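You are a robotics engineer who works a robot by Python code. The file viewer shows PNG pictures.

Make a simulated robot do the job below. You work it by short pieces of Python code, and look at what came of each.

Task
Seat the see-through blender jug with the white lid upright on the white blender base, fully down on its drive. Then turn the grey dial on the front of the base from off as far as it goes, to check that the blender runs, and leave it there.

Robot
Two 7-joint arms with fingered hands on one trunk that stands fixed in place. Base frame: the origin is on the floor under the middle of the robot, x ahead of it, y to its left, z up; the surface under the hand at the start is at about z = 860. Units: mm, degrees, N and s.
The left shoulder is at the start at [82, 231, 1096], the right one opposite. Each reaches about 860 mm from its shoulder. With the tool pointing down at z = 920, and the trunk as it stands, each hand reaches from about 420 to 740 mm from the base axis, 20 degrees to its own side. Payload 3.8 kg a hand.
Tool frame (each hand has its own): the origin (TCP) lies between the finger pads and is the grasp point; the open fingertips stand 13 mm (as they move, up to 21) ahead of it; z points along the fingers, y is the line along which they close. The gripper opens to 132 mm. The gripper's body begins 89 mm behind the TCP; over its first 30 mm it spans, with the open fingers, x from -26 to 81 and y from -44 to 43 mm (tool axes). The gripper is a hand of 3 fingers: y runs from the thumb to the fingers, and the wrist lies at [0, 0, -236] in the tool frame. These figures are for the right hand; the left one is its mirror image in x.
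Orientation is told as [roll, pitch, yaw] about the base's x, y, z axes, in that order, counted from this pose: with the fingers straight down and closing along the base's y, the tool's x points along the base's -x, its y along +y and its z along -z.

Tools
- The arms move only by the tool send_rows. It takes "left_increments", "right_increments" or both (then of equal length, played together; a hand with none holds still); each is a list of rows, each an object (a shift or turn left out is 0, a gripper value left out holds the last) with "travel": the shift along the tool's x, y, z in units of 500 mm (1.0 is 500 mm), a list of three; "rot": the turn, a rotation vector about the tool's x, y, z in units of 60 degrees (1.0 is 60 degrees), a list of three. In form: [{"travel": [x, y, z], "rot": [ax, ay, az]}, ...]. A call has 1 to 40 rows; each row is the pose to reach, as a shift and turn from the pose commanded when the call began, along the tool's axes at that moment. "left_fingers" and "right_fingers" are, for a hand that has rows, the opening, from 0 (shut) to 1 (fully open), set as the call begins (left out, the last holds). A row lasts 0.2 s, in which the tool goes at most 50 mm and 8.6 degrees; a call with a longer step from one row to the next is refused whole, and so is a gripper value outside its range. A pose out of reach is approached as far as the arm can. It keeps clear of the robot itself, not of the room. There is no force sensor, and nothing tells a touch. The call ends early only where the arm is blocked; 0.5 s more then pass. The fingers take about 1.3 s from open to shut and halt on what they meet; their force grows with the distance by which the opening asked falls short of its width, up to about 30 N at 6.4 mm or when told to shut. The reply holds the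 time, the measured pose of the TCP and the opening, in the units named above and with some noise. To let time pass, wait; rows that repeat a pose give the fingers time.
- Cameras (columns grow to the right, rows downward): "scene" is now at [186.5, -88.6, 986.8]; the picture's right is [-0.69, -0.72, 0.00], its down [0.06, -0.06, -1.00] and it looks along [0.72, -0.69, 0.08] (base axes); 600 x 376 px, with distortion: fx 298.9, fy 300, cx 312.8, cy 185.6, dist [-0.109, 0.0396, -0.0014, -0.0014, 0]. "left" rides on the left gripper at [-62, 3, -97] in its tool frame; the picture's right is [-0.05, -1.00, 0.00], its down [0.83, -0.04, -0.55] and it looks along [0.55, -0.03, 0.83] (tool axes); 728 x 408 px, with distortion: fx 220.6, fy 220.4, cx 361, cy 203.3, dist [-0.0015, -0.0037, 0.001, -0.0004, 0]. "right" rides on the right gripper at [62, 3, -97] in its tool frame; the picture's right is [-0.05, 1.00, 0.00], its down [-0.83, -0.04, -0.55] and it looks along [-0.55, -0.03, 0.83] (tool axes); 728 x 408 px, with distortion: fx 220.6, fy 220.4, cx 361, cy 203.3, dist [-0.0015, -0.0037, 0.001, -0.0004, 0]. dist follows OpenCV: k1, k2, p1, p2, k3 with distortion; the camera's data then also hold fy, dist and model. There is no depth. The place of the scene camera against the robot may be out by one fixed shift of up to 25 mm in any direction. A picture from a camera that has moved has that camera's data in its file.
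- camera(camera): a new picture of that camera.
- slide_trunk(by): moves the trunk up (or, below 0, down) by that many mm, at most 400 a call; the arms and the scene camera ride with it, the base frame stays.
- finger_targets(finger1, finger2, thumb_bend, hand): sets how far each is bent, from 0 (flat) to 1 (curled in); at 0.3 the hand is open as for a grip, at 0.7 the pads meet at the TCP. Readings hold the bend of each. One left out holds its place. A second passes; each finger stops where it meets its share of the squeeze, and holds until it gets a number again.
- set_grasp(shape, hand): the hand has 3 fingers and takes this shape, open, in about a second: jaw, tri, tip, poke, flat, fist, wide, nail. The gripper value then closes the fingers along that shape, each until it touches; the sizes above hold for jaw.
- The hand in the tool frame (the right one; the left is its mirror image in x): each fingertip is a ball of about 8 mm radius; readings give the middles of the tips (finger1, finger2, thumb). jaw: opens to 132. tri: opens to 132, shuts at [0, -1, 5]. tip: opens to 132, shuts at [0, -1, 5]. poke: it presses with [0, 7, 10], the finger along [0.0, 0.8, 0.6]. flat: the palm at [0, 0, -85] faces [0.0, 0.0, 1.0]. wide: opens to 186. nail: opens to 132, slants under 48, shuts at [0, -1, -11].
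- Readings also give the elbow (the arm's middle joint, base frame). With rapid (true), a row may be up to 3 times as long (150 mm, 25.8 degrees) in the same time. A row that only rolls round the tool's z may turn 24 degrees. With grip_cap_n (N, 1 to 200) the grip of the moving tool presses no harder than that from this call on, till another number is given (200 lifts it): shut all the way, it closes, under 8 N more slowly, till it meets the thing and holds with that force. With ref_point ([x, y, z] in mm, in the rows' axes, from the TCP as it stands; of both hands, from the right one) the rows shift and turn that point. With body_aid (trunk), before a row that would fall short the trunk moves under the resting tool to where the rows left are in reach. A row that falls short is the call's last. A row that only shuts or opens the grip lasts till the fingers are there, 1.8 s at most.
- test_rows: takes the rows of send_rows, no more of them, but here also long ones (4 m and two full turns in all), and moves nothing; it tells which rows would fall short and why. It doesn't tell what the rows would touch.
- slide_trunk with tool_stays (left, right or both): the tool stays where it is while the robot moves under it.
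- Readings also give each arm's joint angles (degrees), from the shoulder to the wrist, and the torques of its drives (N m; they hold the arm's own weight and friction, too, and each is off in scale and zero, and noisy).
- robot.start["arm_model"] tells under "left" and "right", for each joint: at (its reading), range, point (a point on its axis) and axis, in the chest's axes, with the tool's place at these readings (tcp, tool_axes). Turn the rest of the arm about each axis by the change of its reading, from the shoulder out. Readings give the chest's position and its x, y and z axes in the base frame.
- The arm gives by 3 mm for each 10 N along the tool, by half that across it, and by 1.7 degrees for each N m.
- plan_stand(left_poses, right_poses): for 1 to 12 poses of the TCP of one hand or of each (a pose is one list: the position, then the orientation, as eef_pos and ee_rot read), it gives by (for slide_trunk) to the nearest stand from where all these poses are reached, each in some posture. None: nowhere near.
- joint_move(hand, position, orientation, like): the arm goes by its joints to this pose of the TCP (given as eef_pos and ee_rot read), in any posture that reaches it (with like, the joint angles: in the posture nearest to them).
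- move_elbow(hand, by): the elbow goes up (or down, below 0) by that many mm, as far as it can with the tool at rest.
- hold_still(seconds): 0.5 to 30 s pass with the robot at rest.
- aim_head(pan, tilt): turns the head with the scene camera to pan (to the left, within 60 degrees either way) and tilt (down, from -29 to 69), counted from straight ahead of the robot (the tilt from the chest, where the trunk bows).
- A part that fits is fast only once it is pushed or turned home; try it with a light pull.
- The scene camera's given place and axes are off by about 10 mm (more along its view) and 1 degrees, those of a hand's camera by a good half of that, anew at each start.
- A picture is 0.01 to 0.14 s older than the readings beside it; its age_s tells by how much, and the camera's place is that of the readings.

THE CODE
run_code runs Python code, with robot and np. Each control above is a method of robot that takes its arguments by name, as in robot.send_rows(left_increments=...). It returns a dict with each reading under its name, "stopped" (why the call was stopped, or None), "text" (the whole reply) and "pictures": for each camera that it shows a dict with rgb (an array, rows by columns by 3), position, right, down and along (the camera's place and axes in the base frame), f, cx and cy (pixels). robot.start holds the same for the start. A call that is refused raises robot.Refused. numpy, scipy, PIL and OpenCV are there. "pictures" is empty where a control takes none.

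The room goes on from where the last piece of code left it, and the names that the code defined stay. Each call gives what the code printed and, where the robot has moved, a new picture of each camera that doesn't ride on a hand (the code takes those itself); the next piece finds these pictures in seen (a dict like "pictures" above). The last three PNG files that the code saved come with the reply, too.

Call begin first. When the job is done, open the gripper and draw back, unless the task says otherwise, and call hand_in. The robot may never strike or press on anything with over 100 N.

Request:
begin()

```text
The code runs in /workdir/runs/start0.
clock: 0.0
left_eef_pos: [369.5, -51.8, 1203.6]
left_ee_rot: [0.0, 0.0, 0.0]
left_opening: 131.9
left_shape: jaw
left_bend: [0.3, 0.3, 0.3]
left_fingertips: [[-11.5, 73.6, 4.7], [12.2, 74.2, 4.7], [0.0, -75.1, 3.9]]
left_joint angles: [162.2, 36.8, -79.5, 74.8, -45.5, 106.8, -9.2]
left_joint torques: [12.12, 4.52, 4.22, -3.44, 0.0, 0.04, 0.03]
left_elbow: [305.7, 222.0, 1332.3]
right_eef_pos: [389.0, -418.1, 1216.5]
right_ee_rot: [-0.2, -0.1, 0.2]
right_opening: 131.8
right_shape: jaw
right_bend: [0.3, 0.3, 0.3]
right_fingertips: [[12.3, 73.5, 5.5], [-11.7, 74.1, 5.6], [0.4, -75.7, 3.7]]
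right_joint angles: [159.0, 16.4, 84.4, 82.1, 50.3, 115.2, 11.0]
right_joint torques: [11.53, -0.41, -4.02, -3.15, 0.15, 0.0, 0.04]
right_elbow: [315.6, -165.2, 1310.5]
trunk travel left (down, up): [-375.0, 107.0]
chest position: [41.2, 0.3, 1075.8]
chest axes: [[0.8929, 0.0002, -0.4503], [-0.0002, 1.0, 0.0], [0.4503, 0.0001, 0.8929]]
head pan, tilt: [-44.0, -4.7]
at 0 s; pictures: scene
```

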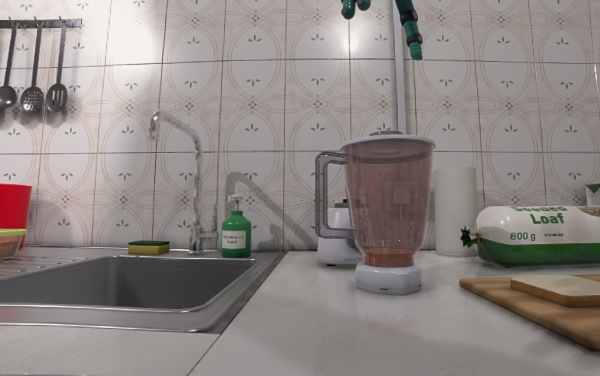

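```python
from PIL import Image
import json
print(robot.start.keys())
print(robot.start["text"])
print(robot.start["arm_model"])
def sv(p,name,s=1):
    im=Image.fromarray(p['rgb'])
    if s!=1: im=im.resize((int(im.width*s),int(im.height*s)),Image.LANCZOS)
    im.save(name)
for c in ['left','right','scene']:
    r=robot.camera(camera=c)
    p=r['pictures'][c]
    print({k:v for k,v in p.items() if k!='rgb'})
    sv(p,c+'.png',2)
```

```text
dict_keys(['stopped', 'text', 'clock', 'left_eef_pos', 'left_ee_rot', 'left_opening', 'left_shape', 'left_bend', 'left_fingertips', 'left_joint angles', 'left_joint torques', 'left_elbow', 'right_eef_pos', 'right_ee_rot', 'right_opening', 'right_shape', 'right_bend', 'right_fingertips', 'right_joint angles', 'right_joint torques', 'right_elbow', 'trunk travel left (down, up)', 'chest position', 'chest axes', 'head pan, tilt', 'pictures', 'arm_model'])
clock: 0.0
left_eef_pos: [369.5, -51.8, 1203.6]
left_ee_rot: [0.0, 0.0, 0.0]
left_opening: 131.9
left_shape: jaw
left_bend: [0.3, 0.3, 0.3]
left_fingertips: [[-11.5, 73.6, 4.7], [12.2, 74.2, 4.7], [0.0, -75.1, 3.9]]
left_joint angles: [162.2, 36.8, -79.5, 74.8, -45.5, 106.8, -9.2]
left_joint torques: [12.12, 4.52, 4.22, -3.44, 0.0, 0.04, 0.03]
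left_elbow: [305.7, 222.0, 1332.3]
right_eef_pos: [389.0, -418.1, 1216.5]
right_ee_rot: [-0.2, -0.1, 0.2]
right_opening: 131.8
right_shape: jaw
right_bend: [0.3, 0.3, 0.3]
right_fingertips: [[12.3, 73.5, 5.5], [-11.7, 74.1, 5.6], [0.4, -75.7, 3.7]]
right_joint angles: [159.0, 16.4, 84.4, 82.1, 50.3, 115.2, 11.0]
right_joint torques: [11.53, -0.41, -4.02, -3.15, 0.15, 0.0, 0.04]
right_elbow: [315.6, -165.2, 1310.5]
trunk travel left (down, up): [-375.0, 107.0]
chest position: [41.2, 0.3, 1075.8]
chest axes: [[0.8929, 0.0002, -0.4503], [-0.0002, 1.0, 0.0], [0.4503, 0.0001, 0.8929]]
head pan, tilt: [-44.0, -4.7]
{'left': {'at': [162.16, 36.84, -79.53, 74.79, -45.52, 106.79, -9.18], 'range': [[-66.0, 170.0], [-23.0, 147.0], [-147.0, 147.0], [2.0, 144.0], [-164.0, 164.0], [-115.0, 115.0], [-172.0, 172.0]], 'point': [[20.0, 173.9, 0.0], [26.3, 231.1, 38.0], [54.2, 236.6, 130.5], [117.2, 219.9, 348.6], [126.6, 139.3, 406.5], [127.9, -51.9, 472.9], [152.7, -52.0, 423.8]], 'axis': [[0.0, -0.9553, -0.2955], [-0.9519, -0.0906, 0.2927], [-0.2886, -0.0564, -0.9558], [0.9548, -0.0916, -0.2829], [-0.0066, 0.9446, -0.3281], [0.881, 0.1607, 0.4449], [-0.4509, 0.0011, 0.8926]], 'slides': [False, False, False, False, False, False, False], 'tcp': [234.5, -52.2, 261.9], 'tool_axes': [[-0.8926, -0.0013, -0.4509], [-0.0007, 1.0, -0.0015], [0.4509, -0.0011, -0.8926]]}, 'right': {'at': [159.02, 16.35, 84.39, 82.09, 50.34, 115.16, 11.02], 'range': [[-66.0, 170.0], [-23.0, 147.0], [-147.0, 147.0], [2.0, 144.0], [-164.0, 164.0], [-115.0, 115.0], [-172.0, 172.0]], 'point': [[20.0, -173.9, 0.0], [27.3, -231.3, 37.7], [61.9, -203.2, 123.5], [140.2, -165.5, 333.9], [147.6, -237.7, 402.3], [140.3, -417.3, 495.2], [165.1, -417.4, 446.2]], 'axis': [[0.0, -0.9553, 0.2955], [0.9337, -0.1058, -0.342], [0.358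, 0.2899, 0.8876], [0.9298, -0.1983, -0.3102], [-0.036, -0.8875, 0.4594], [0.8755, 0.1937, 0.4428], [0.4515, -0.001, -0.8923]], 'slides': [False, False, False, False, False, False, False], 'tcp': [247.0, -417.6, 284.4], 'tool_axes': [[-0.8923, -0.0025, -0.4515], [-0.0018, 1.0, -0.0021], [0.4515, -0.001, -0.8923]]}}
{'position': array([ 430.9,  -50.1, 1299.7]), 'right': array([ 0.0544, -0.9985,  0.    ]), 'down': array([-0.8308, -0.0452,  0.5548]), 'along': array([-0.5539, -0.0303, -0.8321]), 'f': 220.6, 'cx': 361.0, 'cy': 203.3, 'fy': 220.4, 'dist': array([-0.0015, -0.0037,  0.001 , -0.0004,  0.    ]), 'model': 'radial', 'age_s': 0.102}
{'position': array([ 327.2, -415.3, 1314.6]), 'right': array([ 4.870e-02,  9.988e-01, -8.000e-04]), 'down': array([ 0.8293, -0.04  ,  0.5574]), 'along': array([ 0.5567, -0.0278, -0.8303]), 'f': 220.6, 'cx': 361.0, 'cy': 203.3, 'fy': 220.4, 'dist': array([-0.0015, -0.0037,  0.001 , -0.0004,  0.    ]), 'model': 'radial', 'age_s': 0.082}
{'position': array([186.5, -88.6, 986.8]), 'right': array([-0.695, -0.719,  0.   ]), 'down': array([ 0.0593, -0.0573, -0.9966]), 'along': array([ 0.7165, -0.6927,  0.0825]), 'f': 298.9, 'cx': 312.8, 'cy': 185.6, 'fy': 300.0, 'dist': array([-0.109 ,  0.0396, -0.0014, -0.0014,  0.    ]), 'model': 'radial', 'age_s': 0.087}
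at 0 s; pictures: left.png, right.png, scene.png
```

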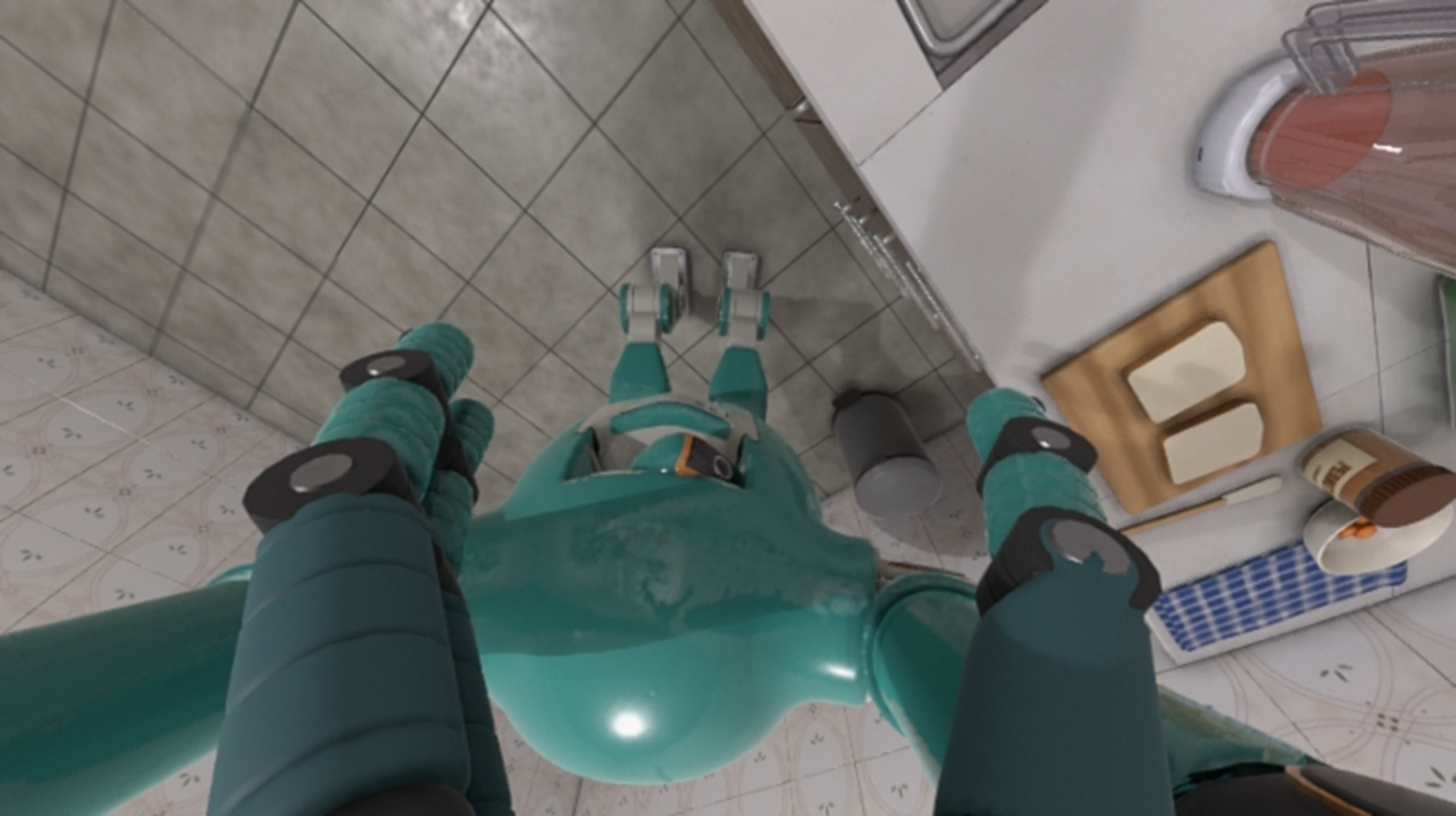

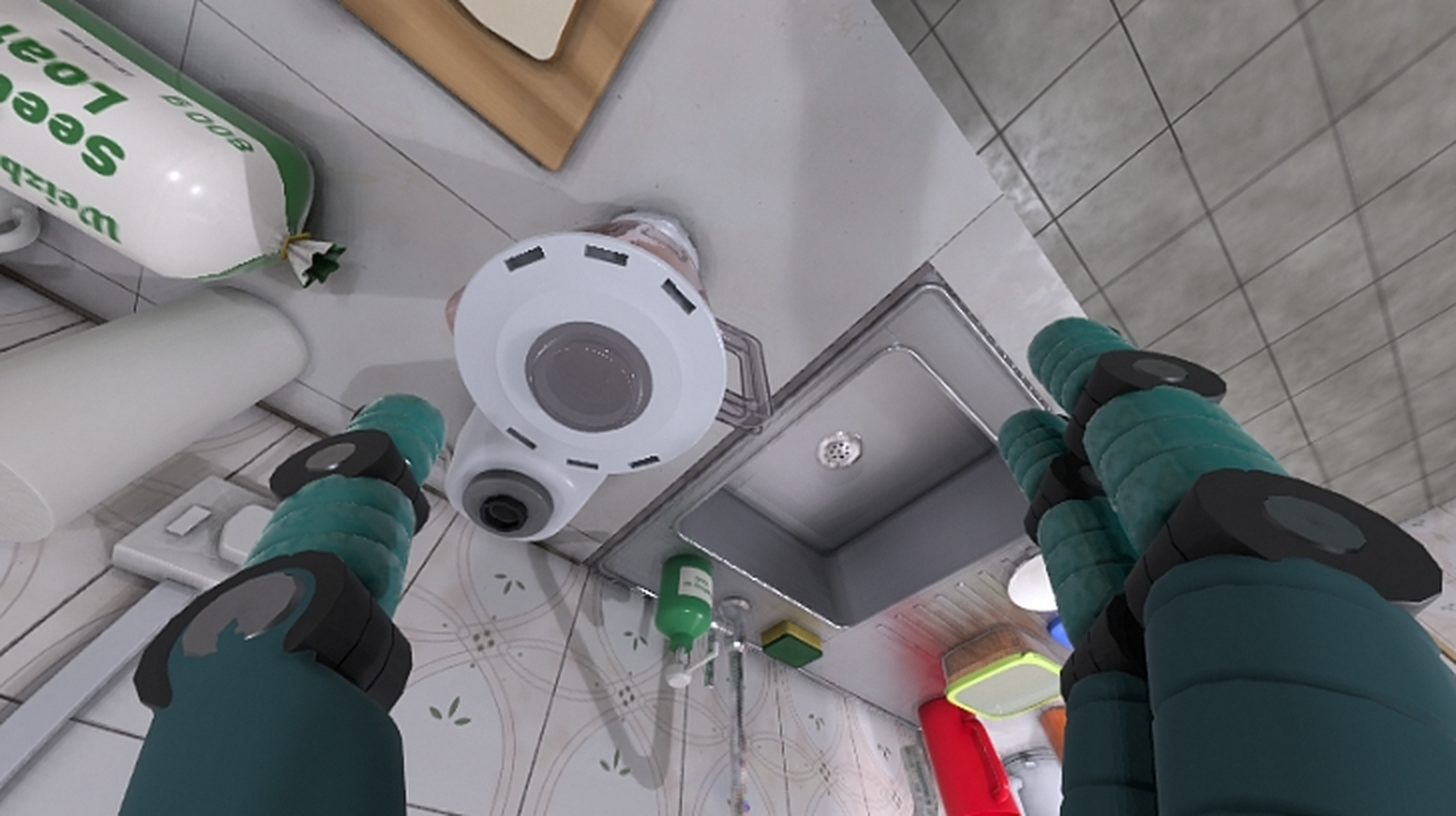

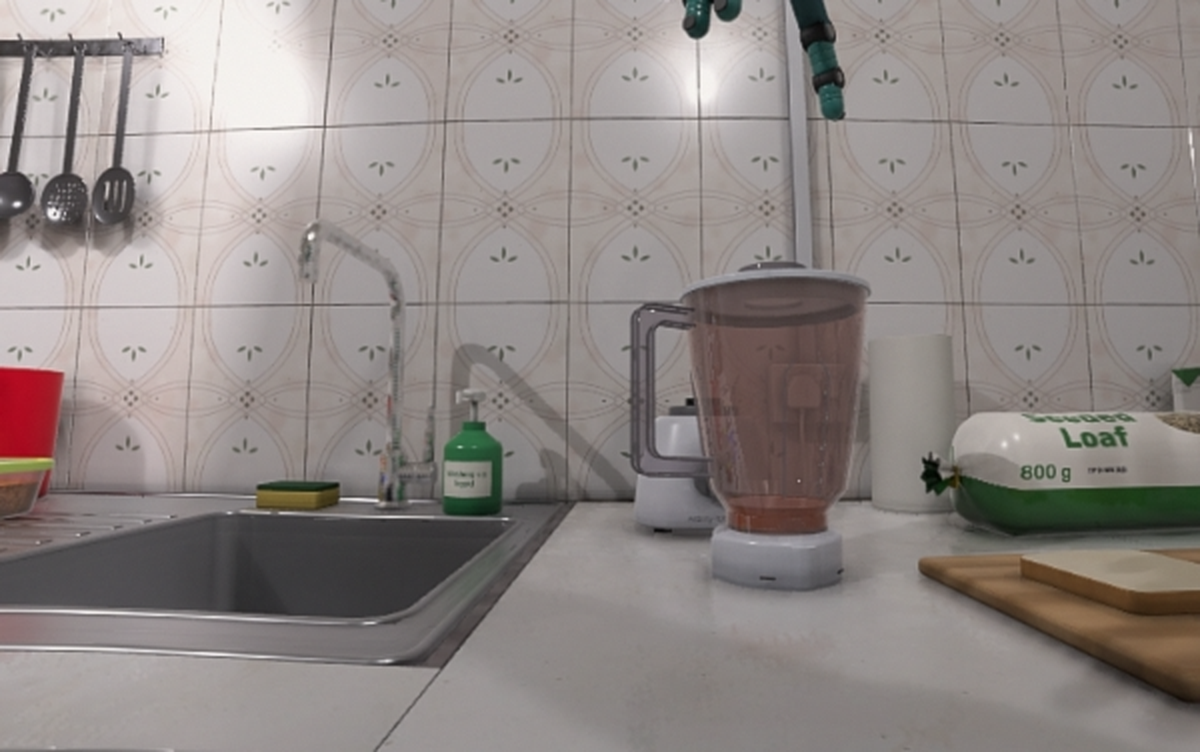

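```python
import cv2
from scipy.spatial.transform import Rotation as Ro
R0=np.diag([-1.,1,-1])
def Rof(rot): return Ro.from_euler('xyz',rot,degrees=True).as_matrix()@R0
def rotof(R): return Ro.from_matrix(R@R0.T).as_euler('xyz',degrees=True)
def K(p): return np.array([[p['f'],0,p['cx']],[0,p.get('fy',p['f']),p['cy']],[0,0,1.]])
def ray(p,u,v):
    x=cv2.undistortPoints(np.array([[[u,v]]],float),K(p),np.array(p['dist'],float))[0,0]
    d=x[0]*np.array(p['right'])+x[1]*np.array(p['down'])+np.array(p['along'])
    return np.array(p['position'],float),d/np.linalg.norm(d)
def onz(p,u,v,z):
    o,d=ray(p,u,v); return o+d*(z-o[2])/d[2]
def proj(p,X):
    X=np.atleast_2d(np.array(X,float))-p['position']
    M=np.array([p['right'],p['down'],p['along']])
    c=X@M.T
    uv,_=cv2.projectPoints(c,np.zeros(3),np.zeros(3),K(p),np.array(p['dist'],float))
    return uv[:,0,:]
def tri(rays):
    A=np.zeros((3,3));b=np.zeros(3)
    for o,d in rays:
        P=np.eye(3)-np.outer(d,d);A+=P;b+=P@o
    X=np.linalg.solve(A,b)
    return X,[float(np.linalg.norm(np.cross(X-o,d))) for o,d in rays]
def cam(c):
    r=robot.camera(camera=c); global S; S=r
    return r['pictures'][c]
def crop(p,name,x0,y0,x1,y1,s=4,grid=True):
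    im=cv2.resize(p['rgb'][y0:y1,x0:x1],None,fx=s,fy=s,interpolation=cv2.INTER_CUBIC)
    if grid:
        st=10 if (x1-x0)<=160 else 20
        for x in range((x0//st+1)*st,x1,st):
            X=int((x-x0+.5)*s); cv2.line(im,(X,0),(X,8),(255,255,0),1); cv2.putText(im,str(x),(X-12,20),0,.38,(255,255,0),1)
        for y in range((y0//st+1)*st,y1,st):
            Y=int((y-y0+.5)*s); cv2.line(im,(0,Y),(8,Y),(255,255,0),1); cv2.putText(im,str(y),(10,Y+4),0,.38,(255,255,0),1)
    Image.fromarray(im).save(name)
np.set_printoptions(precision=1,suppress=True)
L0=cam('left');Rr0=cam('right');S0=cam('scene')
print('lid cap',tri([ray(Rr0,294.5,188),ray(S0,386,132)]))
print('drive',tri([ray(Rr0,251,256),ray(S0,345,200)]))
print('board corner',tri([ray(Rr0,278,85),ray(S0,460,282),ray(L0,635,120)]))
print('sink corner',tri([ray(Rr0,464,131),ray(S0,220,334),ray(L0,472,45)]))
print('sink back corner',tri([ray(Rr0,292,283),ray(S0,288,251)]))
print('counter edge',onz(L0,431,82,860),onz(L0,497,193,860),onz(L0,374,2,860),onz(Rr0,501,97,860),onz(Rr0,437,2,860))
crop(S0,'a.png',290,110,460,310,5)
crop(Rr0,'b.png',200,90,400,290,5)
```

```text
lid cap (array([ 439.2, -492.7, 1110.7]), [1.7804916314169161, 1.7804916314169181])
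drive (array([ 648.6, -647.4, 1010.9]), [2.922872887288411, 2.9228728872884986])
board corner (array([ 360.9, -566.9,  874.7]), [3.329427941983142, 5.654318033438044, 3.1339734014285687])
sink corner (array([ 457.3, -222.5,  871.6]), [5.600227402165241, 4.604778630652927, 2.167609271975278])
sink back corner (array([ 913.1, -671.8,  867. ]), [10.584726441718422, 10.5847264417184])
counter edge [ 400.8 -174.9  860. ] [ 184.4 -380.5  860. ] [500.8 -65.9 860. ] [ 403.8 -155.9  860. ] [ 262.9 -294.9  860. ]
at 0 s; pictures: a.png, b.png
```

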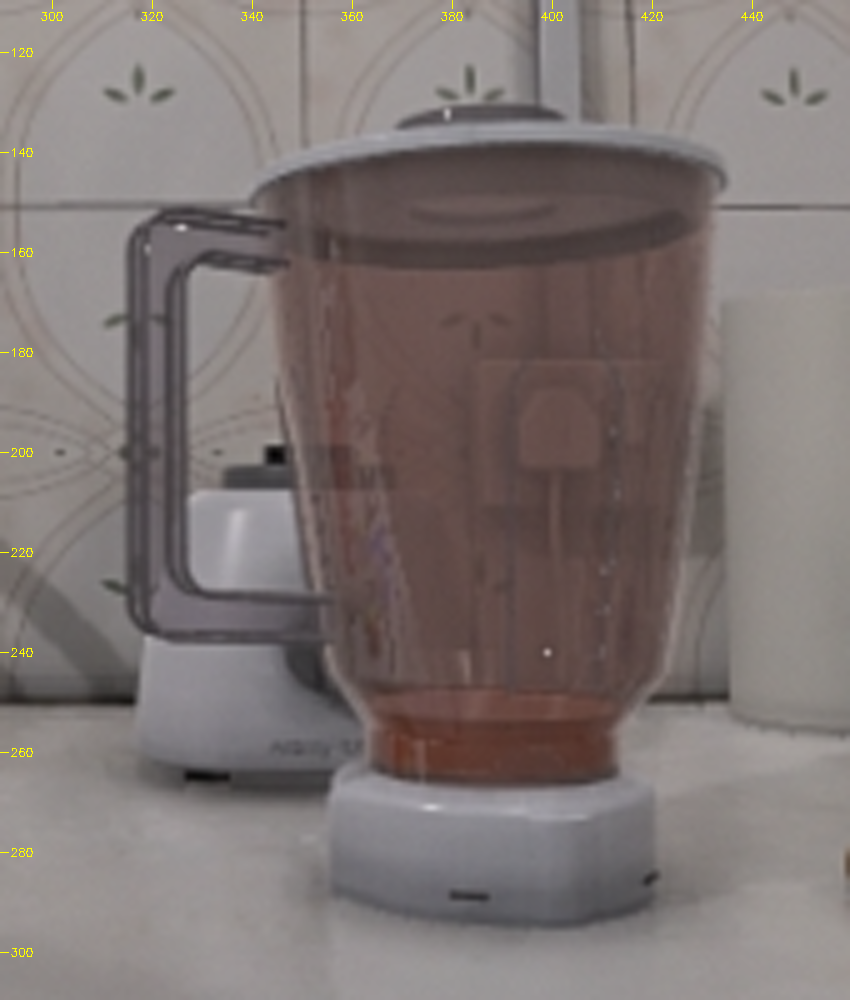

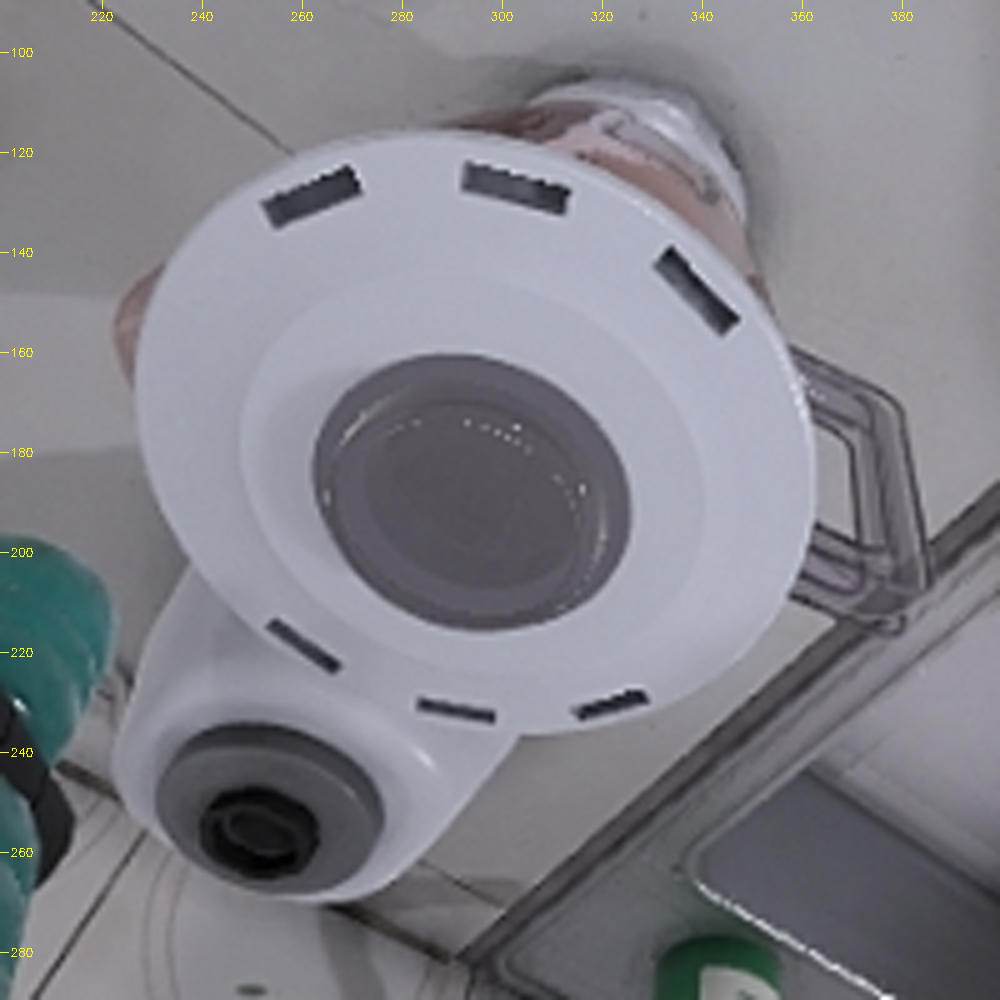

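```python
CMD={}
def sync(r=None):
    global S
    if r is None: r=robot.camera(camera='scene')
    S=r
    for h in ['left','right']:
        CMD[h]=(np.array(r[h+'_eef_pos'],float),Rof(r[h+'_ee_rot']))
sync()
def rows_for(h,wps,step=30,astep=6,start=None):
    p0,Q0=CMD[h] if start is None else start
    rows=[];p,Q=p0,Q0
    for (pt,Qt) in wps:
        pt=np.array(pt,float)
        rv=Ro.from_matrix(Q.T@Qt).as_rotvec()
        n=max(1,int(np.ceil(max(np.linalg.norm(pt-p)/step,np.degrees(np.linalg.norm(rv))/astep)-1e-6)))
        for i in range(1,n+1):
            pi=p+(pt-p)*i/n; Qi=Q@Ro.from_rotvec(rv*i/n).as_matrix()
            rows.append({'travel':[float(v) for v in Q0.T@(pi-p0)/500],'rot':[float(v) for v in np.degrees(Ro.from_matrix(Q0.T@Qi).as_rotvec())/60]})
        p,Q=pt,Qt
    return rows
def show(r,h):
    print('t',r['clock'],'stopped',r['stopped'],'|',h,'pos',r[h+'_eef_pos'],'rot',r[h+'_ee_rot'],'open',r[h+'_opening'])
    print('   q',r[h+'_joint angles'],'tau',r[h+'_joint torques'],'elbow',r[h+'_elbow'],'chest',r['chest position'])
def go(h,wps,step=30,astep=6,fingers=None,quiet=False,**kw):
    global S
    if isinstance(wps,tuple): wps=[wps]
    rows=rows_for(h,wps,step,astep)
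    assert len(rows)<=40,len(rows)
    a={h+'_increments':rows}
    if fingers is not None: a[h+'_fingers']=fingers
    r=robot.send_rows(**a,**kw); S=r
    tgt=(np.array(wps[-1][0],float),wps[-1][1])
    err=np.array(r[h+'_eef_pos'])-tgt[0]
    aerr=np.degrees(np.linalg.norm(Ro.from_matrix(Rof(r[h+'_ee_rot']).T@tgt[1]).as_rotvec()))
    if r['stopped'] or np.linalg.norm(err)>12 or aerr>5:
        print('!!! off',err,aerr); print(r['text']); CMD[h]=(np.array(r[h+'_eef_pos'],float),Rof(r[h+'_ee_rot']))
    else: CMD[h]=tgt
    if not quiet: show(r,h); print('   err',err,round(aerr,2))
    return r
def test(h,wps,step=60,astep=12):
    if isinstance(wps,tuple): wps=[wps]
    r=robot.test_rows(**{h+'_increments':rows_for(h,wps,step,astep)})
    print(r['text']); return r
test('right',([520,-540,1230],Rof([0,-10,-40])))
r=robot.aim_head(pan=-44,tilt=-29); print(r['pictures'].keys())
p=cam('scene'); sv(p,'up.png',2)
r=robot.aim_head(pan=-50,tilt=-15)
print(r['text'])
```

```text
Traceback (most recent call last):
  File "code3", line 9, in <module>
    sync()
    ~~~~^^
  File "code3", line 8, in sync
    CMD[h]=(np.array(r[h+'_eef_pos'],float),Rof(r[h+'_ee_rot']))
                     ~^^^^^^^^^^^^^^
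KeyError: 'left_eef_pos'
at 0 s; pictures: none, as the robot has not moved
```

```python
print(S.keys())
def cam(c):
    return robot.camera(camera=c)['pictures'][c]
def sync(r=None):
    global S
    if r is None: r=robot.hold_still(seconds=0.5)
    S=r
    for h in ['left','right']:
        CMD[h]=(np.array(r[h+'_eef_pos'],float),Rof(r[h+'_ee_rot']))
sync(robot.start)
def rows_for(h,wps,step=30,astep=6,start=None):
    p0,Q0=CMD[h] if start is None else start
    rows=[];p,Q=p0,Q0
    for (pt,Qt) in wps:
        pt=np.array(pt,float)
        rv=Ro.from_matrix(Q.T@Qt).as_rotvec()
        n=max(1,int(np.ceil(max(np.linalg.norm(pt-p)/step,np.degrees(np.linalg.norm(rv))/astep)-1e-6)))
        for i in range(1,n+1):
            pi=p+(pt-p)*i/n; Qi=Q@Ro.from_rotvec(rv*i/n).as_matrix()
            rows.append({'travel':[float(v) for v in Q0.T@(pi-p0)/500],'rot':[float(v) for v in np.degrees(Ro.from_matrix(Q0.T@Qi).as_rotvec())/60]})
        p,Q=pt,Qt
    return rows
def show(r,h):
    print('t',r['clock'],'stopped',r['stopped'],'|',h,'pos',r[h+'_eef_pos'],'rot',r[h+'_ee_rot'],'open',r[h+'_opening'])
    print('   q',r[h+'_joint angles'],'tau',r[h+'_joint torques'],'elbow',r[h+'_elbow'],'chest',r['chest position'])
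def go(h,wps,step=30,astep=6,fingers=None,quiet=False,**kw):
    global S
    if isinstance(wps,tuple): wps=[wps]
    rows=rows_for(h,wps,step,astep)
    assert len(rows)<=40,len(rows)
    a={h+'_increments':rows}
    if fingers is not None: a[h+'_fingers']=fingers
    r=robot.send_rows(**a,**kw); S=r
    tgt=(np.array(wps[-1][0],float),wps[-1][1])
    err=np.array(r[h+'_eef_pos'])-tgt[0]
    aerr=np.degrees(np.linalg.norm(Ro.from_matrix(Rof(r[h+'_ee_rot']).T@tgt[1]).as_rotvec()))
    if r['stopped'] or np.linalg.norm(err)>12 or aerr>5:
        print('!!! off',err,aerr); print(r['text']); CMD[h]=(np.array(r[h+'_eef_pos'],float),Rof(r[h+'_ee_rot']))
    else: CMD[h]=tgt
    if not quiet: show(r,h); print('   err',err,round(aerr,2))
    return r
def test(h,wps,step=60,astep=12):
    if isinstance(wps,tuple): wps=[wps]
    r=robot.test_rows(**{h+'_increments':rows_for(h,wps,step,astep)})
    print(r['text']); return r
test('right',([520,-540,1230],Rof([0,-10,-40])))
r=robot.aim_head(pan=-44,tilt=-29); print(r['pictures'].keys())
p=cam('scene'); sv(p,'up.png',2)
r=robot.aim_head(pan=-50,tilt=-15)
print(r['text'])
```

```text
dict_keys(['stopped', 'text', 'taken', 'pictures'])
every row is in reach
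right fingertips at the last pose, as now bent (base frame): [[560.0, -476.0, 1223.0], [578.0, -491.0, 1227.0], [473.0, -597.0, 1226.0]]
dict_keys([])
clock: 2.1
left_eef_pos: [369.5, -51.8, 1203.6]
left_ee_rot: [0.0, 0.0, 0.0]
left_opening: 131.9
left_shape: jaw
left_bend: [0.3, 0.3, 0.3]
left_fingertips: [[-11.5, 73.6, 4.7], [12.2, 74.2, 4.7], [0.0, -75.1, 3.9]]
left_joint angles: [162.2, 36.8, -79.5, 74.8, -45.5, 106.8, -9.2]
left_joint torques: [12.03, 4.4, 4.32, -3.53, -0.01, 0.02, 0.03]
left_elbow: [305.7, 222.0, 1332.3]
right_eef_pos: [389.0, -418.2, 1216.5]
right_ee_rot: [-0.2, -0.1, 0.1]
right_opening: 131.8
right_shape: jaw
right_bend: [0.3, 0.3, 0.3]
right_fingertips: [[12.3, 73.5, 5.5], [-11.7, 74.1, 5.6], [0.4, -75.7, 3.7]]
right_joint angles: [159.0, 16.3, 84.4, 82.1, 50.3, 115.2, 11.0]
right_joint torques: [11.89, -0.01, -4.56, -3.27, 0.11, 0.03, -0.02]
right_elbow: [315.5, -163.8, 1309.3]
trunk travel left (down, up): [-375.0, 107.0]
chest position: [41.2, 0.3, 1075.8]
chest axes: [[0.8929, 0.0, -0.4503], [0.0, 1.0, 0.0], [0.4503, 0.0, 0.8929]]
head pan, tilt: [-45.8, -0.1]
cut short: leg 1
at 2 s; pictures: scene, up.png
```

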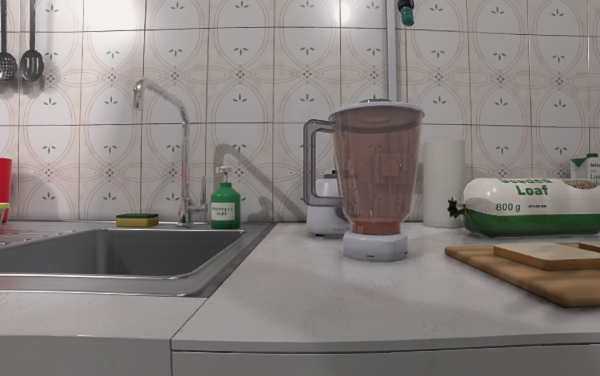

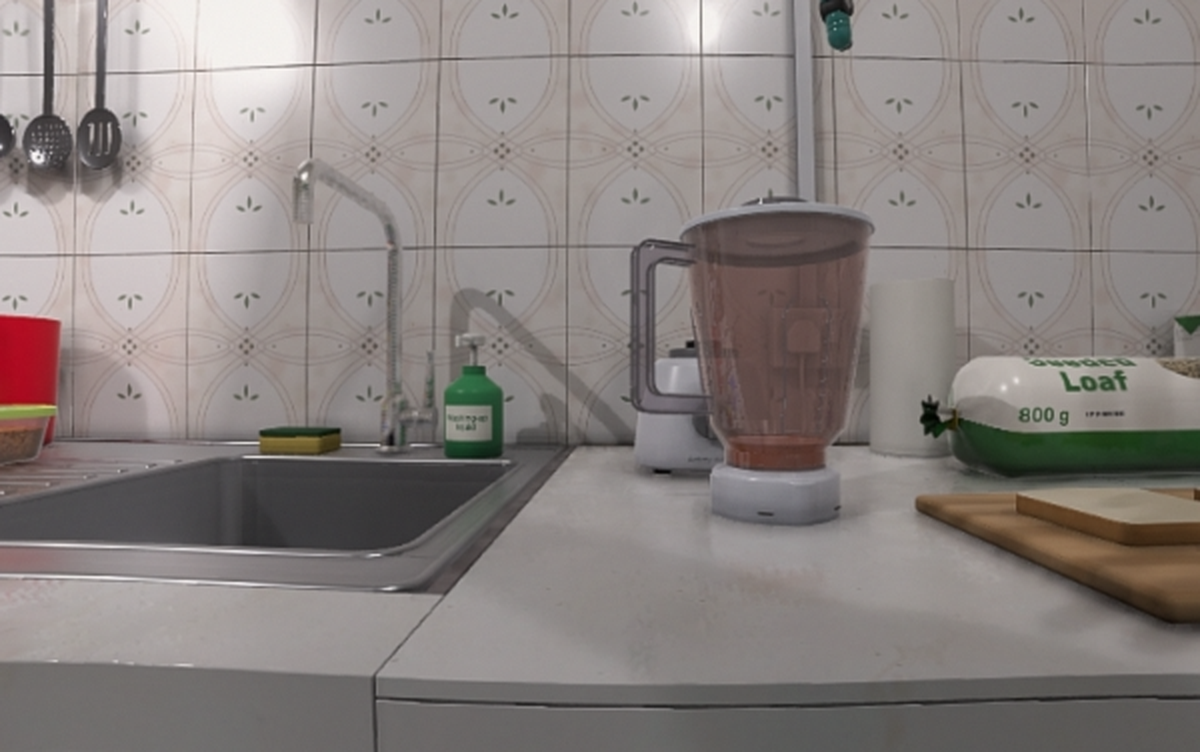

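```python
V={}
V['r0']=Rr0
go('right',([500,-520,1230],Rof([0,-5,-40])))
V['r1']=cam('right'); sv(V['r1'],'a.png',2)
test('right',([600,-600,1180],Rof([0,0,-45])))
```

```text
t 4.0 stopped None | right pos [501.1, -517.8, 1229.9] rot [-0.2, -5.0, -40.3] open 131.8
   q [155.6, 44.1, 92.3, 32.4, 63.4, 115.9, 77.7] tau [13.26, -2.57, -2.52, -1.84, 0.2, -0.1, 0.03] elbow [313.6, -324.0, 1300.6] chest [41.2, 0.7, 1075.8]
   err [ 1.1  2.2 -0.1] 0.37
right hand would fall short: row 1, 2, 3 (row 1: joint 6 at its end (1 is at the shoulder); short by 30.0 mm and 2.0 degrees; no clear posture reaches the last pose from here; with body_aid the robot looks for a place from which the rows are in reach)
right fingertips at the last pose, as now bent (base frame): [[644.0, -539.0, 1175.0], [661.0, -556.0, 1175.0], [547.0, -653.0, 1176.0]]
at 4 s; pictures: scene, a.png
```

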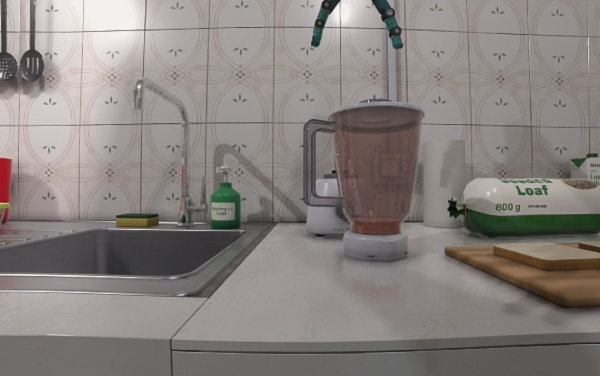

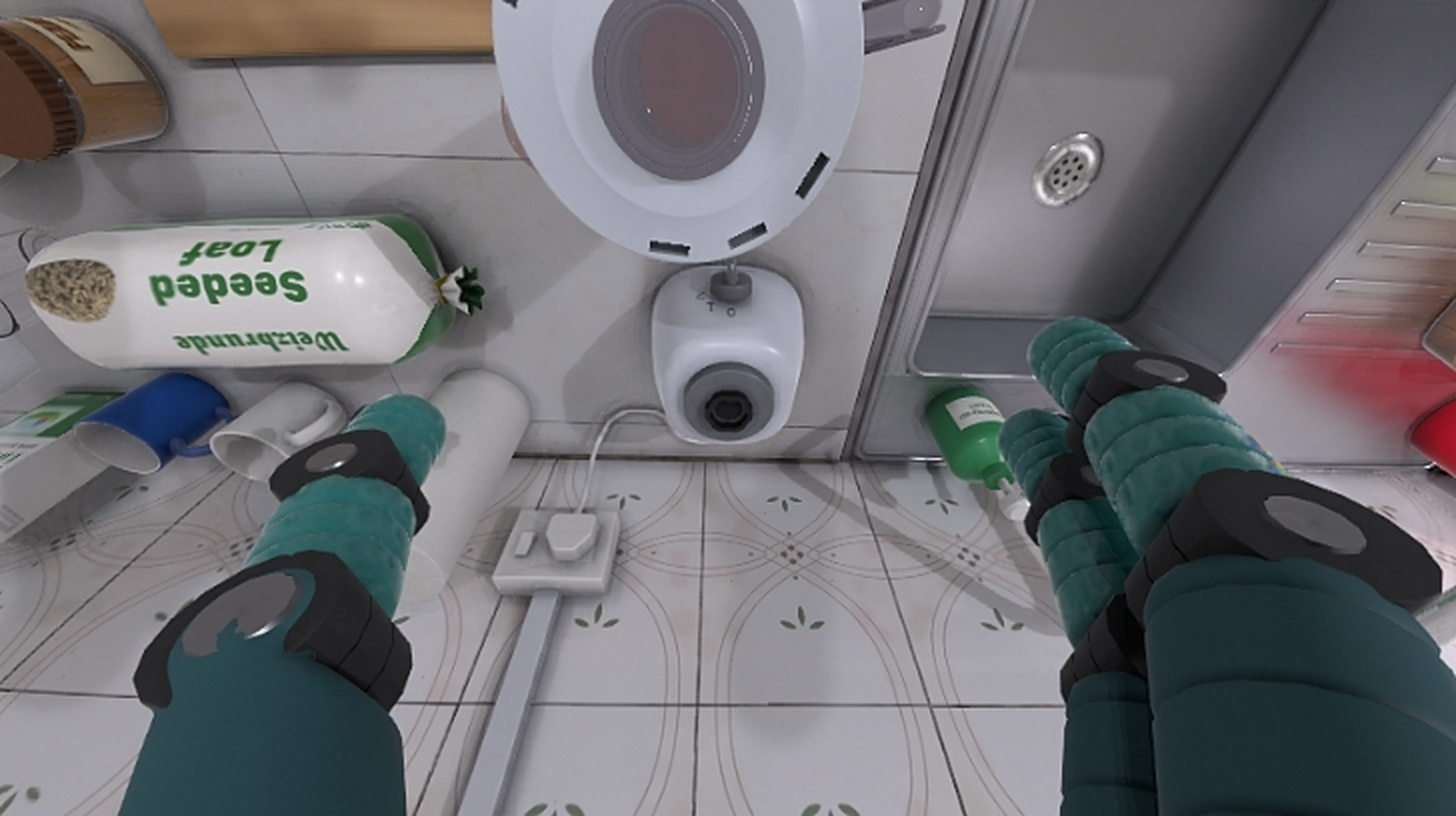

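```python
crop(V['r1'],'a.png',310,120,420,230,9)
print('drive',tri([ray(Rr0,251.5,256),ray(V['r1'],364,205.5)]))
print('cap',tri([ray(Rr0,294.5,188),ray(V['r1'],340,37)]))
def Rdir(z,x):
    z=np.array(z,float);z/=np.linalg.norm(z);x=np.array(x,float);x=x-z*(x@z);x/=np.linalg.norm(x)
    return np.column_stack([x,np.cross(z,x),z])
def hd(az,el=0):
    a,e=np.radians(az),np.radians(el); return np.array([np.cos(a)*np.cos(e),np.sin(a)*np.cos(e),np.sin(e)])
def Rup(az,el): # fingers along az/el, camera on the upper side (right hand)
    return Rdir(hd(az,el),hd(az,el+90))
print(rotof(Rup(-45,-50)))
test('right',[([470,-490,1250],Rof([0,-20,-40])),([470,-490,1250],Rdir(hd(-42,-65),hd(-132))),([470,-490,1250],Rup(-42,-60)),([600,-600,1150],Rup(-42,-50))],astep=20)
test('right',[([470,-490,1250],Rof([0,-20,-40])),([470,-490,1250],Rdir(hd(-42,-65),hd(48))),([470,-490,1250],Rup(-42,-60)),([600,-600,1150],Rup(-42,-50))],astep=20)
```

```text
drive (array([ 627.1, -631.6, 1029. ]), [2.0794471358620377, 2.0794471358619866])
cap (array([ 440.7, -487.6, 1113.5]), [3.441800598280405, 3.441800598280505])
[  0.  40. 135.]
every row is in reach
right fingertips at the last pose, as now bent (base frame): [[560.0, -663.0, 1154.0], [547.0, -650.0, 1138.0], [653.0, -546.0, 1147.0]]
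right hand would fall short: row 8, 9, 10, 11 (row 8: joint 6, 7 at its end (1 is at the shoulder); short by 1.0 mm and 7.0 degrees; another posture of the arm reaches the last pose; with body_aid the robot looks for a place from which the rows are in reach)
right fingertips at the last pose, as now bent (base frame): [[560.0, -663.0, 1154.0], [547.0, -650.0, 1138.0], [653.0, -546.0, 1147.0]]
at 4 s; pictures: scene, a.png
```

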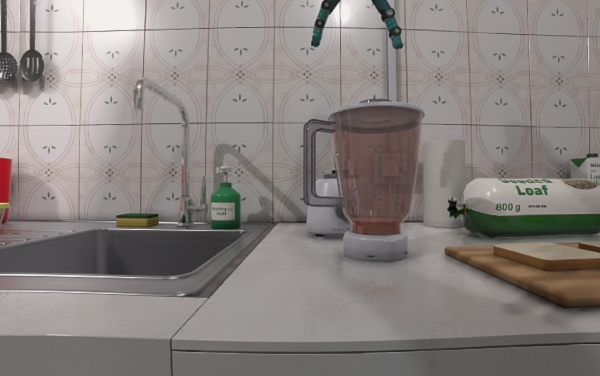

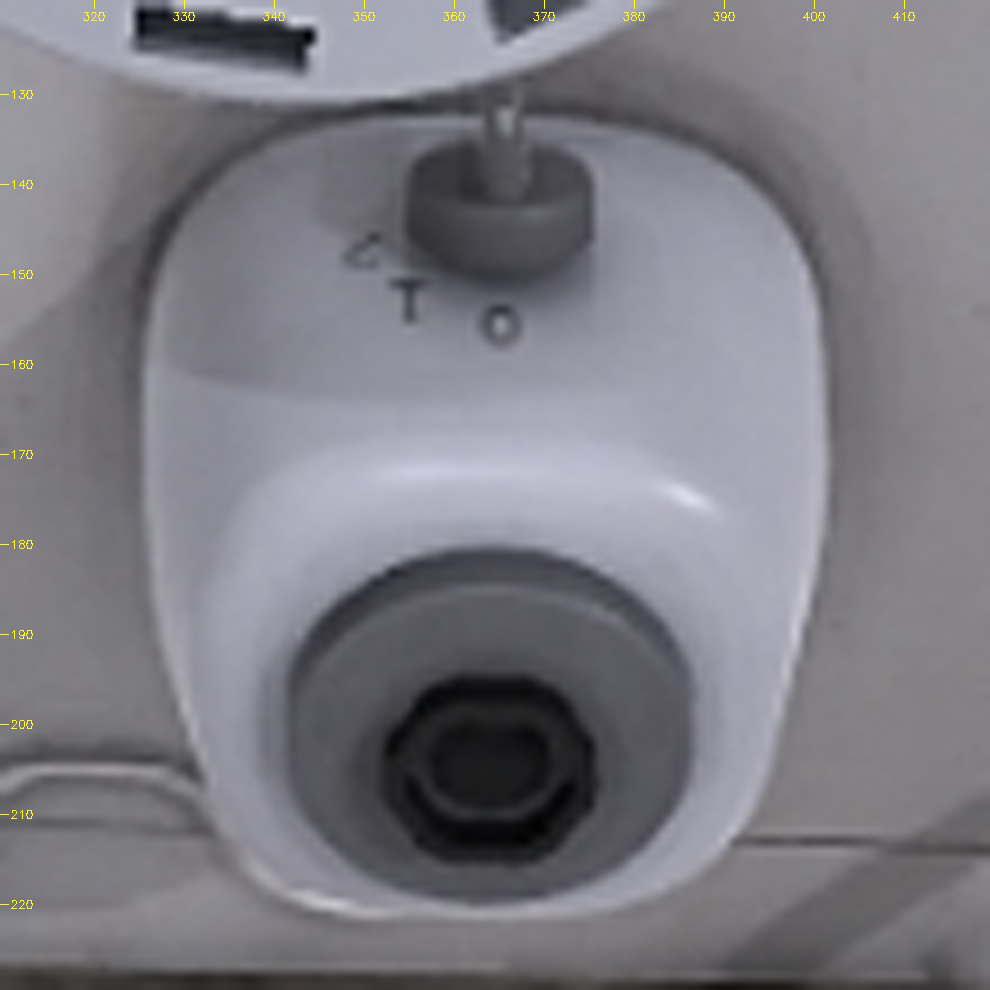

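```python
go('right',[([470,-490,1250],Rof([0,-20,-40])),([470,-490,1250],Rdir(hd(-42,-65),hd(-132)))],astep=8)
V['r2']=cam('right'); sv(V['r2'],'a.png',2)
go('right',[([470,-490,1250],Rup(-42,-60))],astep=8)
V['r3']=cam('right'); sv(V['r3'],'b.png',2)
go('right',[([600,-600,1150],Rup(-42,-50))])
V['r4']=cam('right'); sv(V['r4'],'c.png',2)
```

```text
t 7.2 stopped None | right pos [470.8, -489.6, 1250.2] rot [-24.8, 0.0, 47.9] open 131.8
   q [160.7, 18.3, 86.4, 77.5, 63.1, 94.3, -30.1] tau [12.37, -0.87, -4.48, -2.68, 0.29, -0.46, 0.01] elbow [310.8, -178.2, 1316.6] chest [40.9, -1.1, 1075.0]
   err [0.8 0.4 0.2] 0.22
t 9.9 stopped None | right pos [470.3, -490.8, 1250.0] rot [0.1, 30.2, 137.9] open 131.8
   q [158.3, 15.1, 82.6, 84.0, 68.4, 91.7, -123.9] tau [12.28, 0.65, -4.54, -3.66, 0.34, -0.48, 0.02] elbow [318.1, -158.9, 1305.5] chest [41.2, -1.1, 1075.0]
   err [ 0.3 -0.8  0. ] 0.26
t 11.8 stopped None | right pos [598.1, -601.3, 1151.0] rot [0.0, 39.8, 137.9] open 131.8
   q [142.7, 26.8, 93.3, 71.2, 86.7, 71.3, -120.4] tau [15.04, -0.43, -5.35, -1.97, 0.53, -0.6, -0.05] elbow [371.9, -237.5, 1238.3] chest [41.1, -1.2, 1075.1]
   err [-1.9 -1.3  1. ] 0.22
at 12 s; pictures: scene, a.png, b.png, c.png
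```

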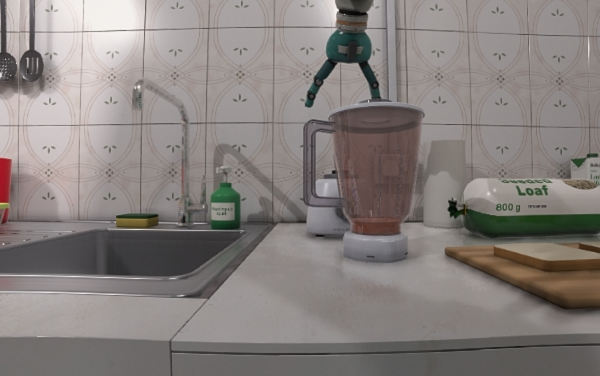

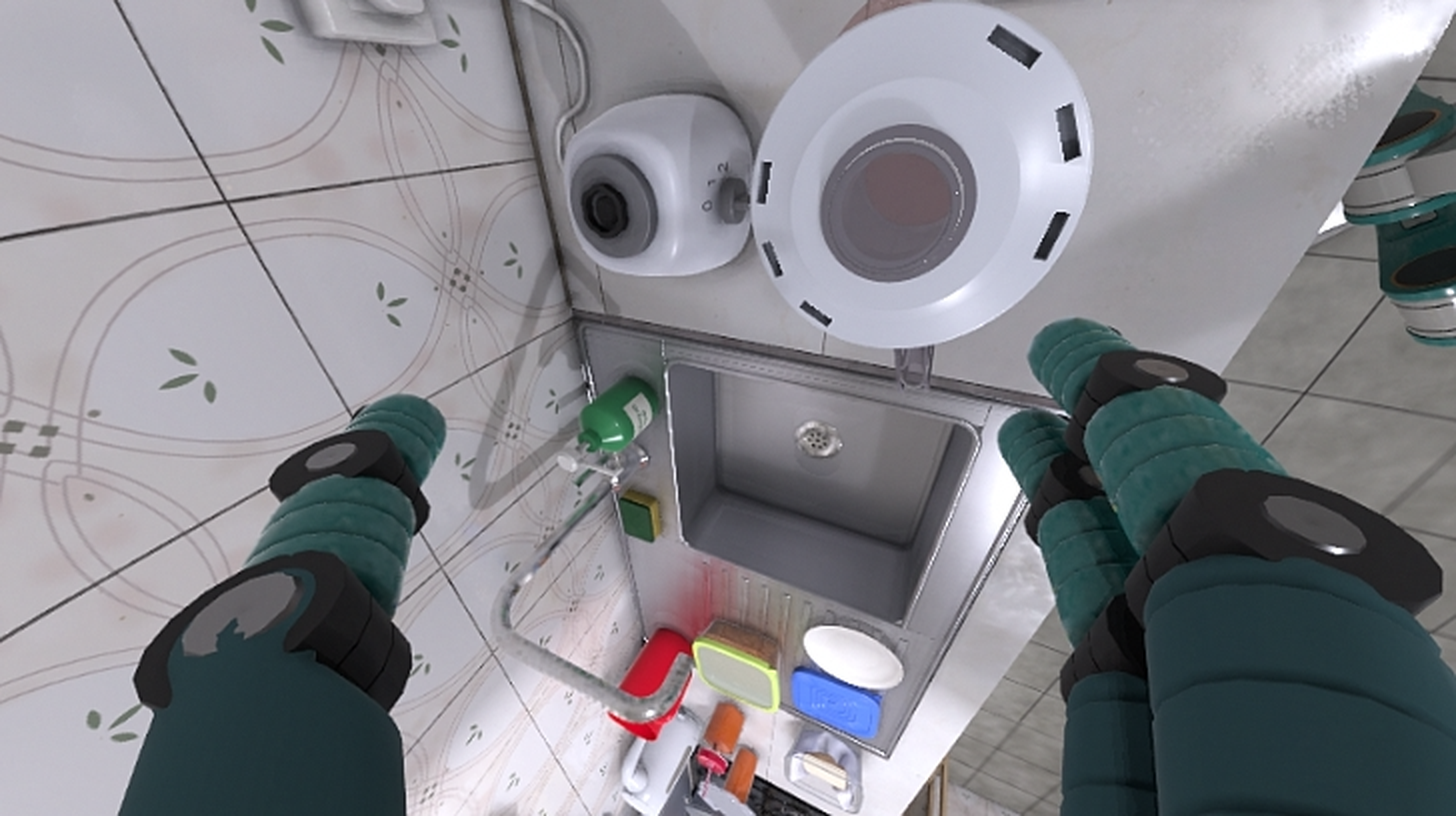

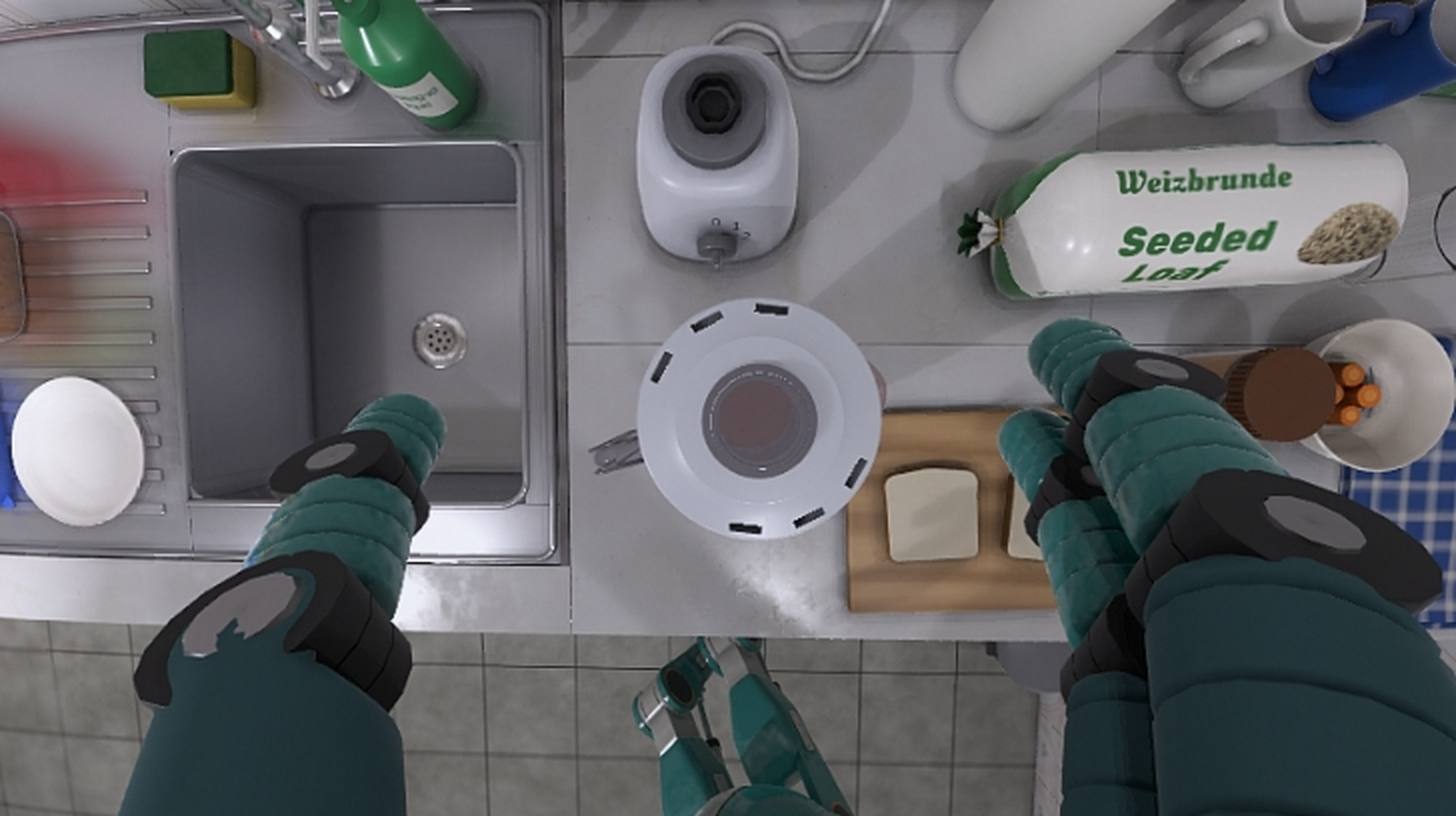

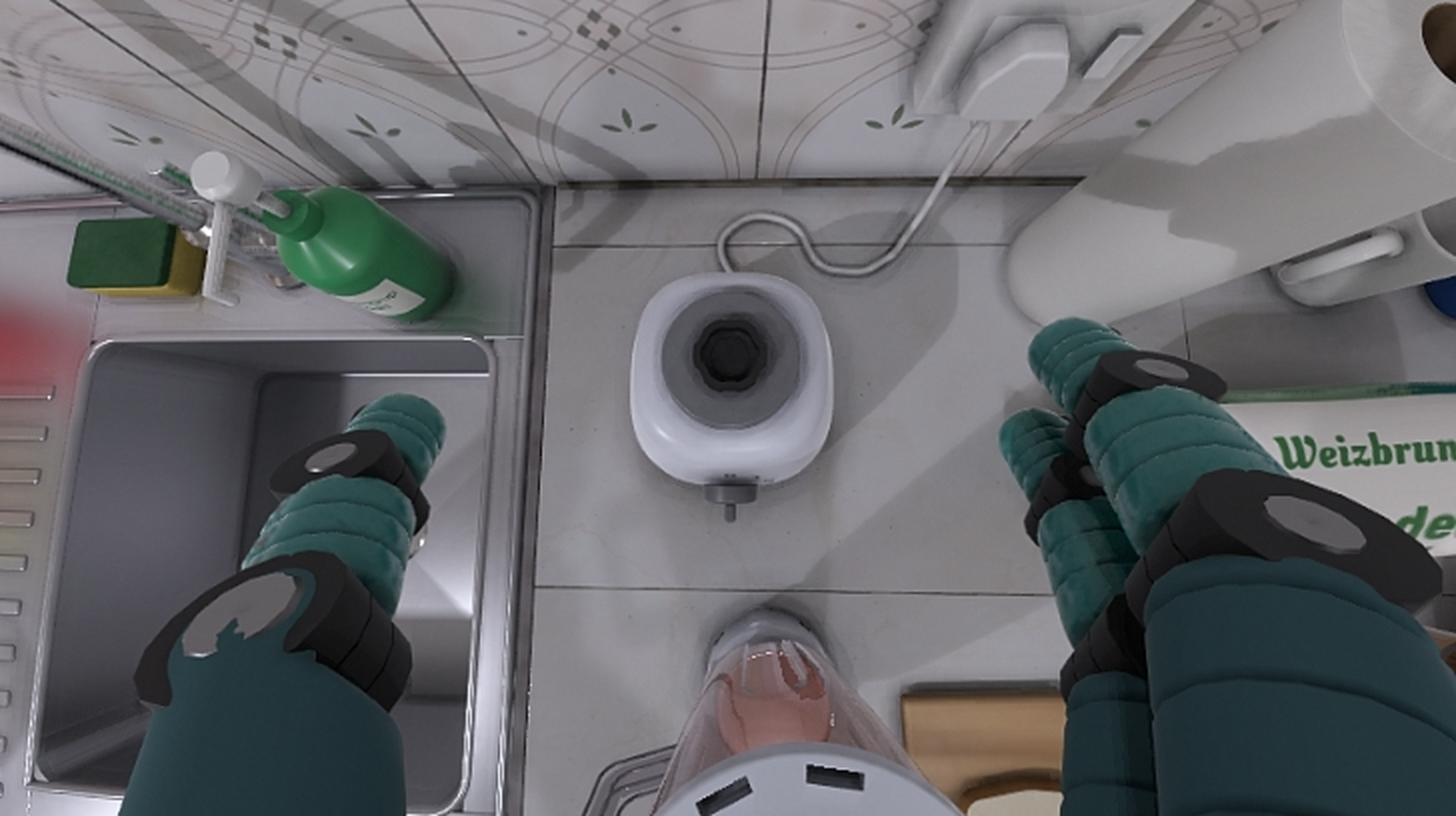

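```python
crop(V['r4'],'a.png',305,125,425,270,7)
crop(V['r3'],'b.png',285,15,450,280,4)
crop(V['r2'],'c.png',275,0,555,200,4)
```

```text
at 12 s; pictures: a.png, b.png, c.png
```

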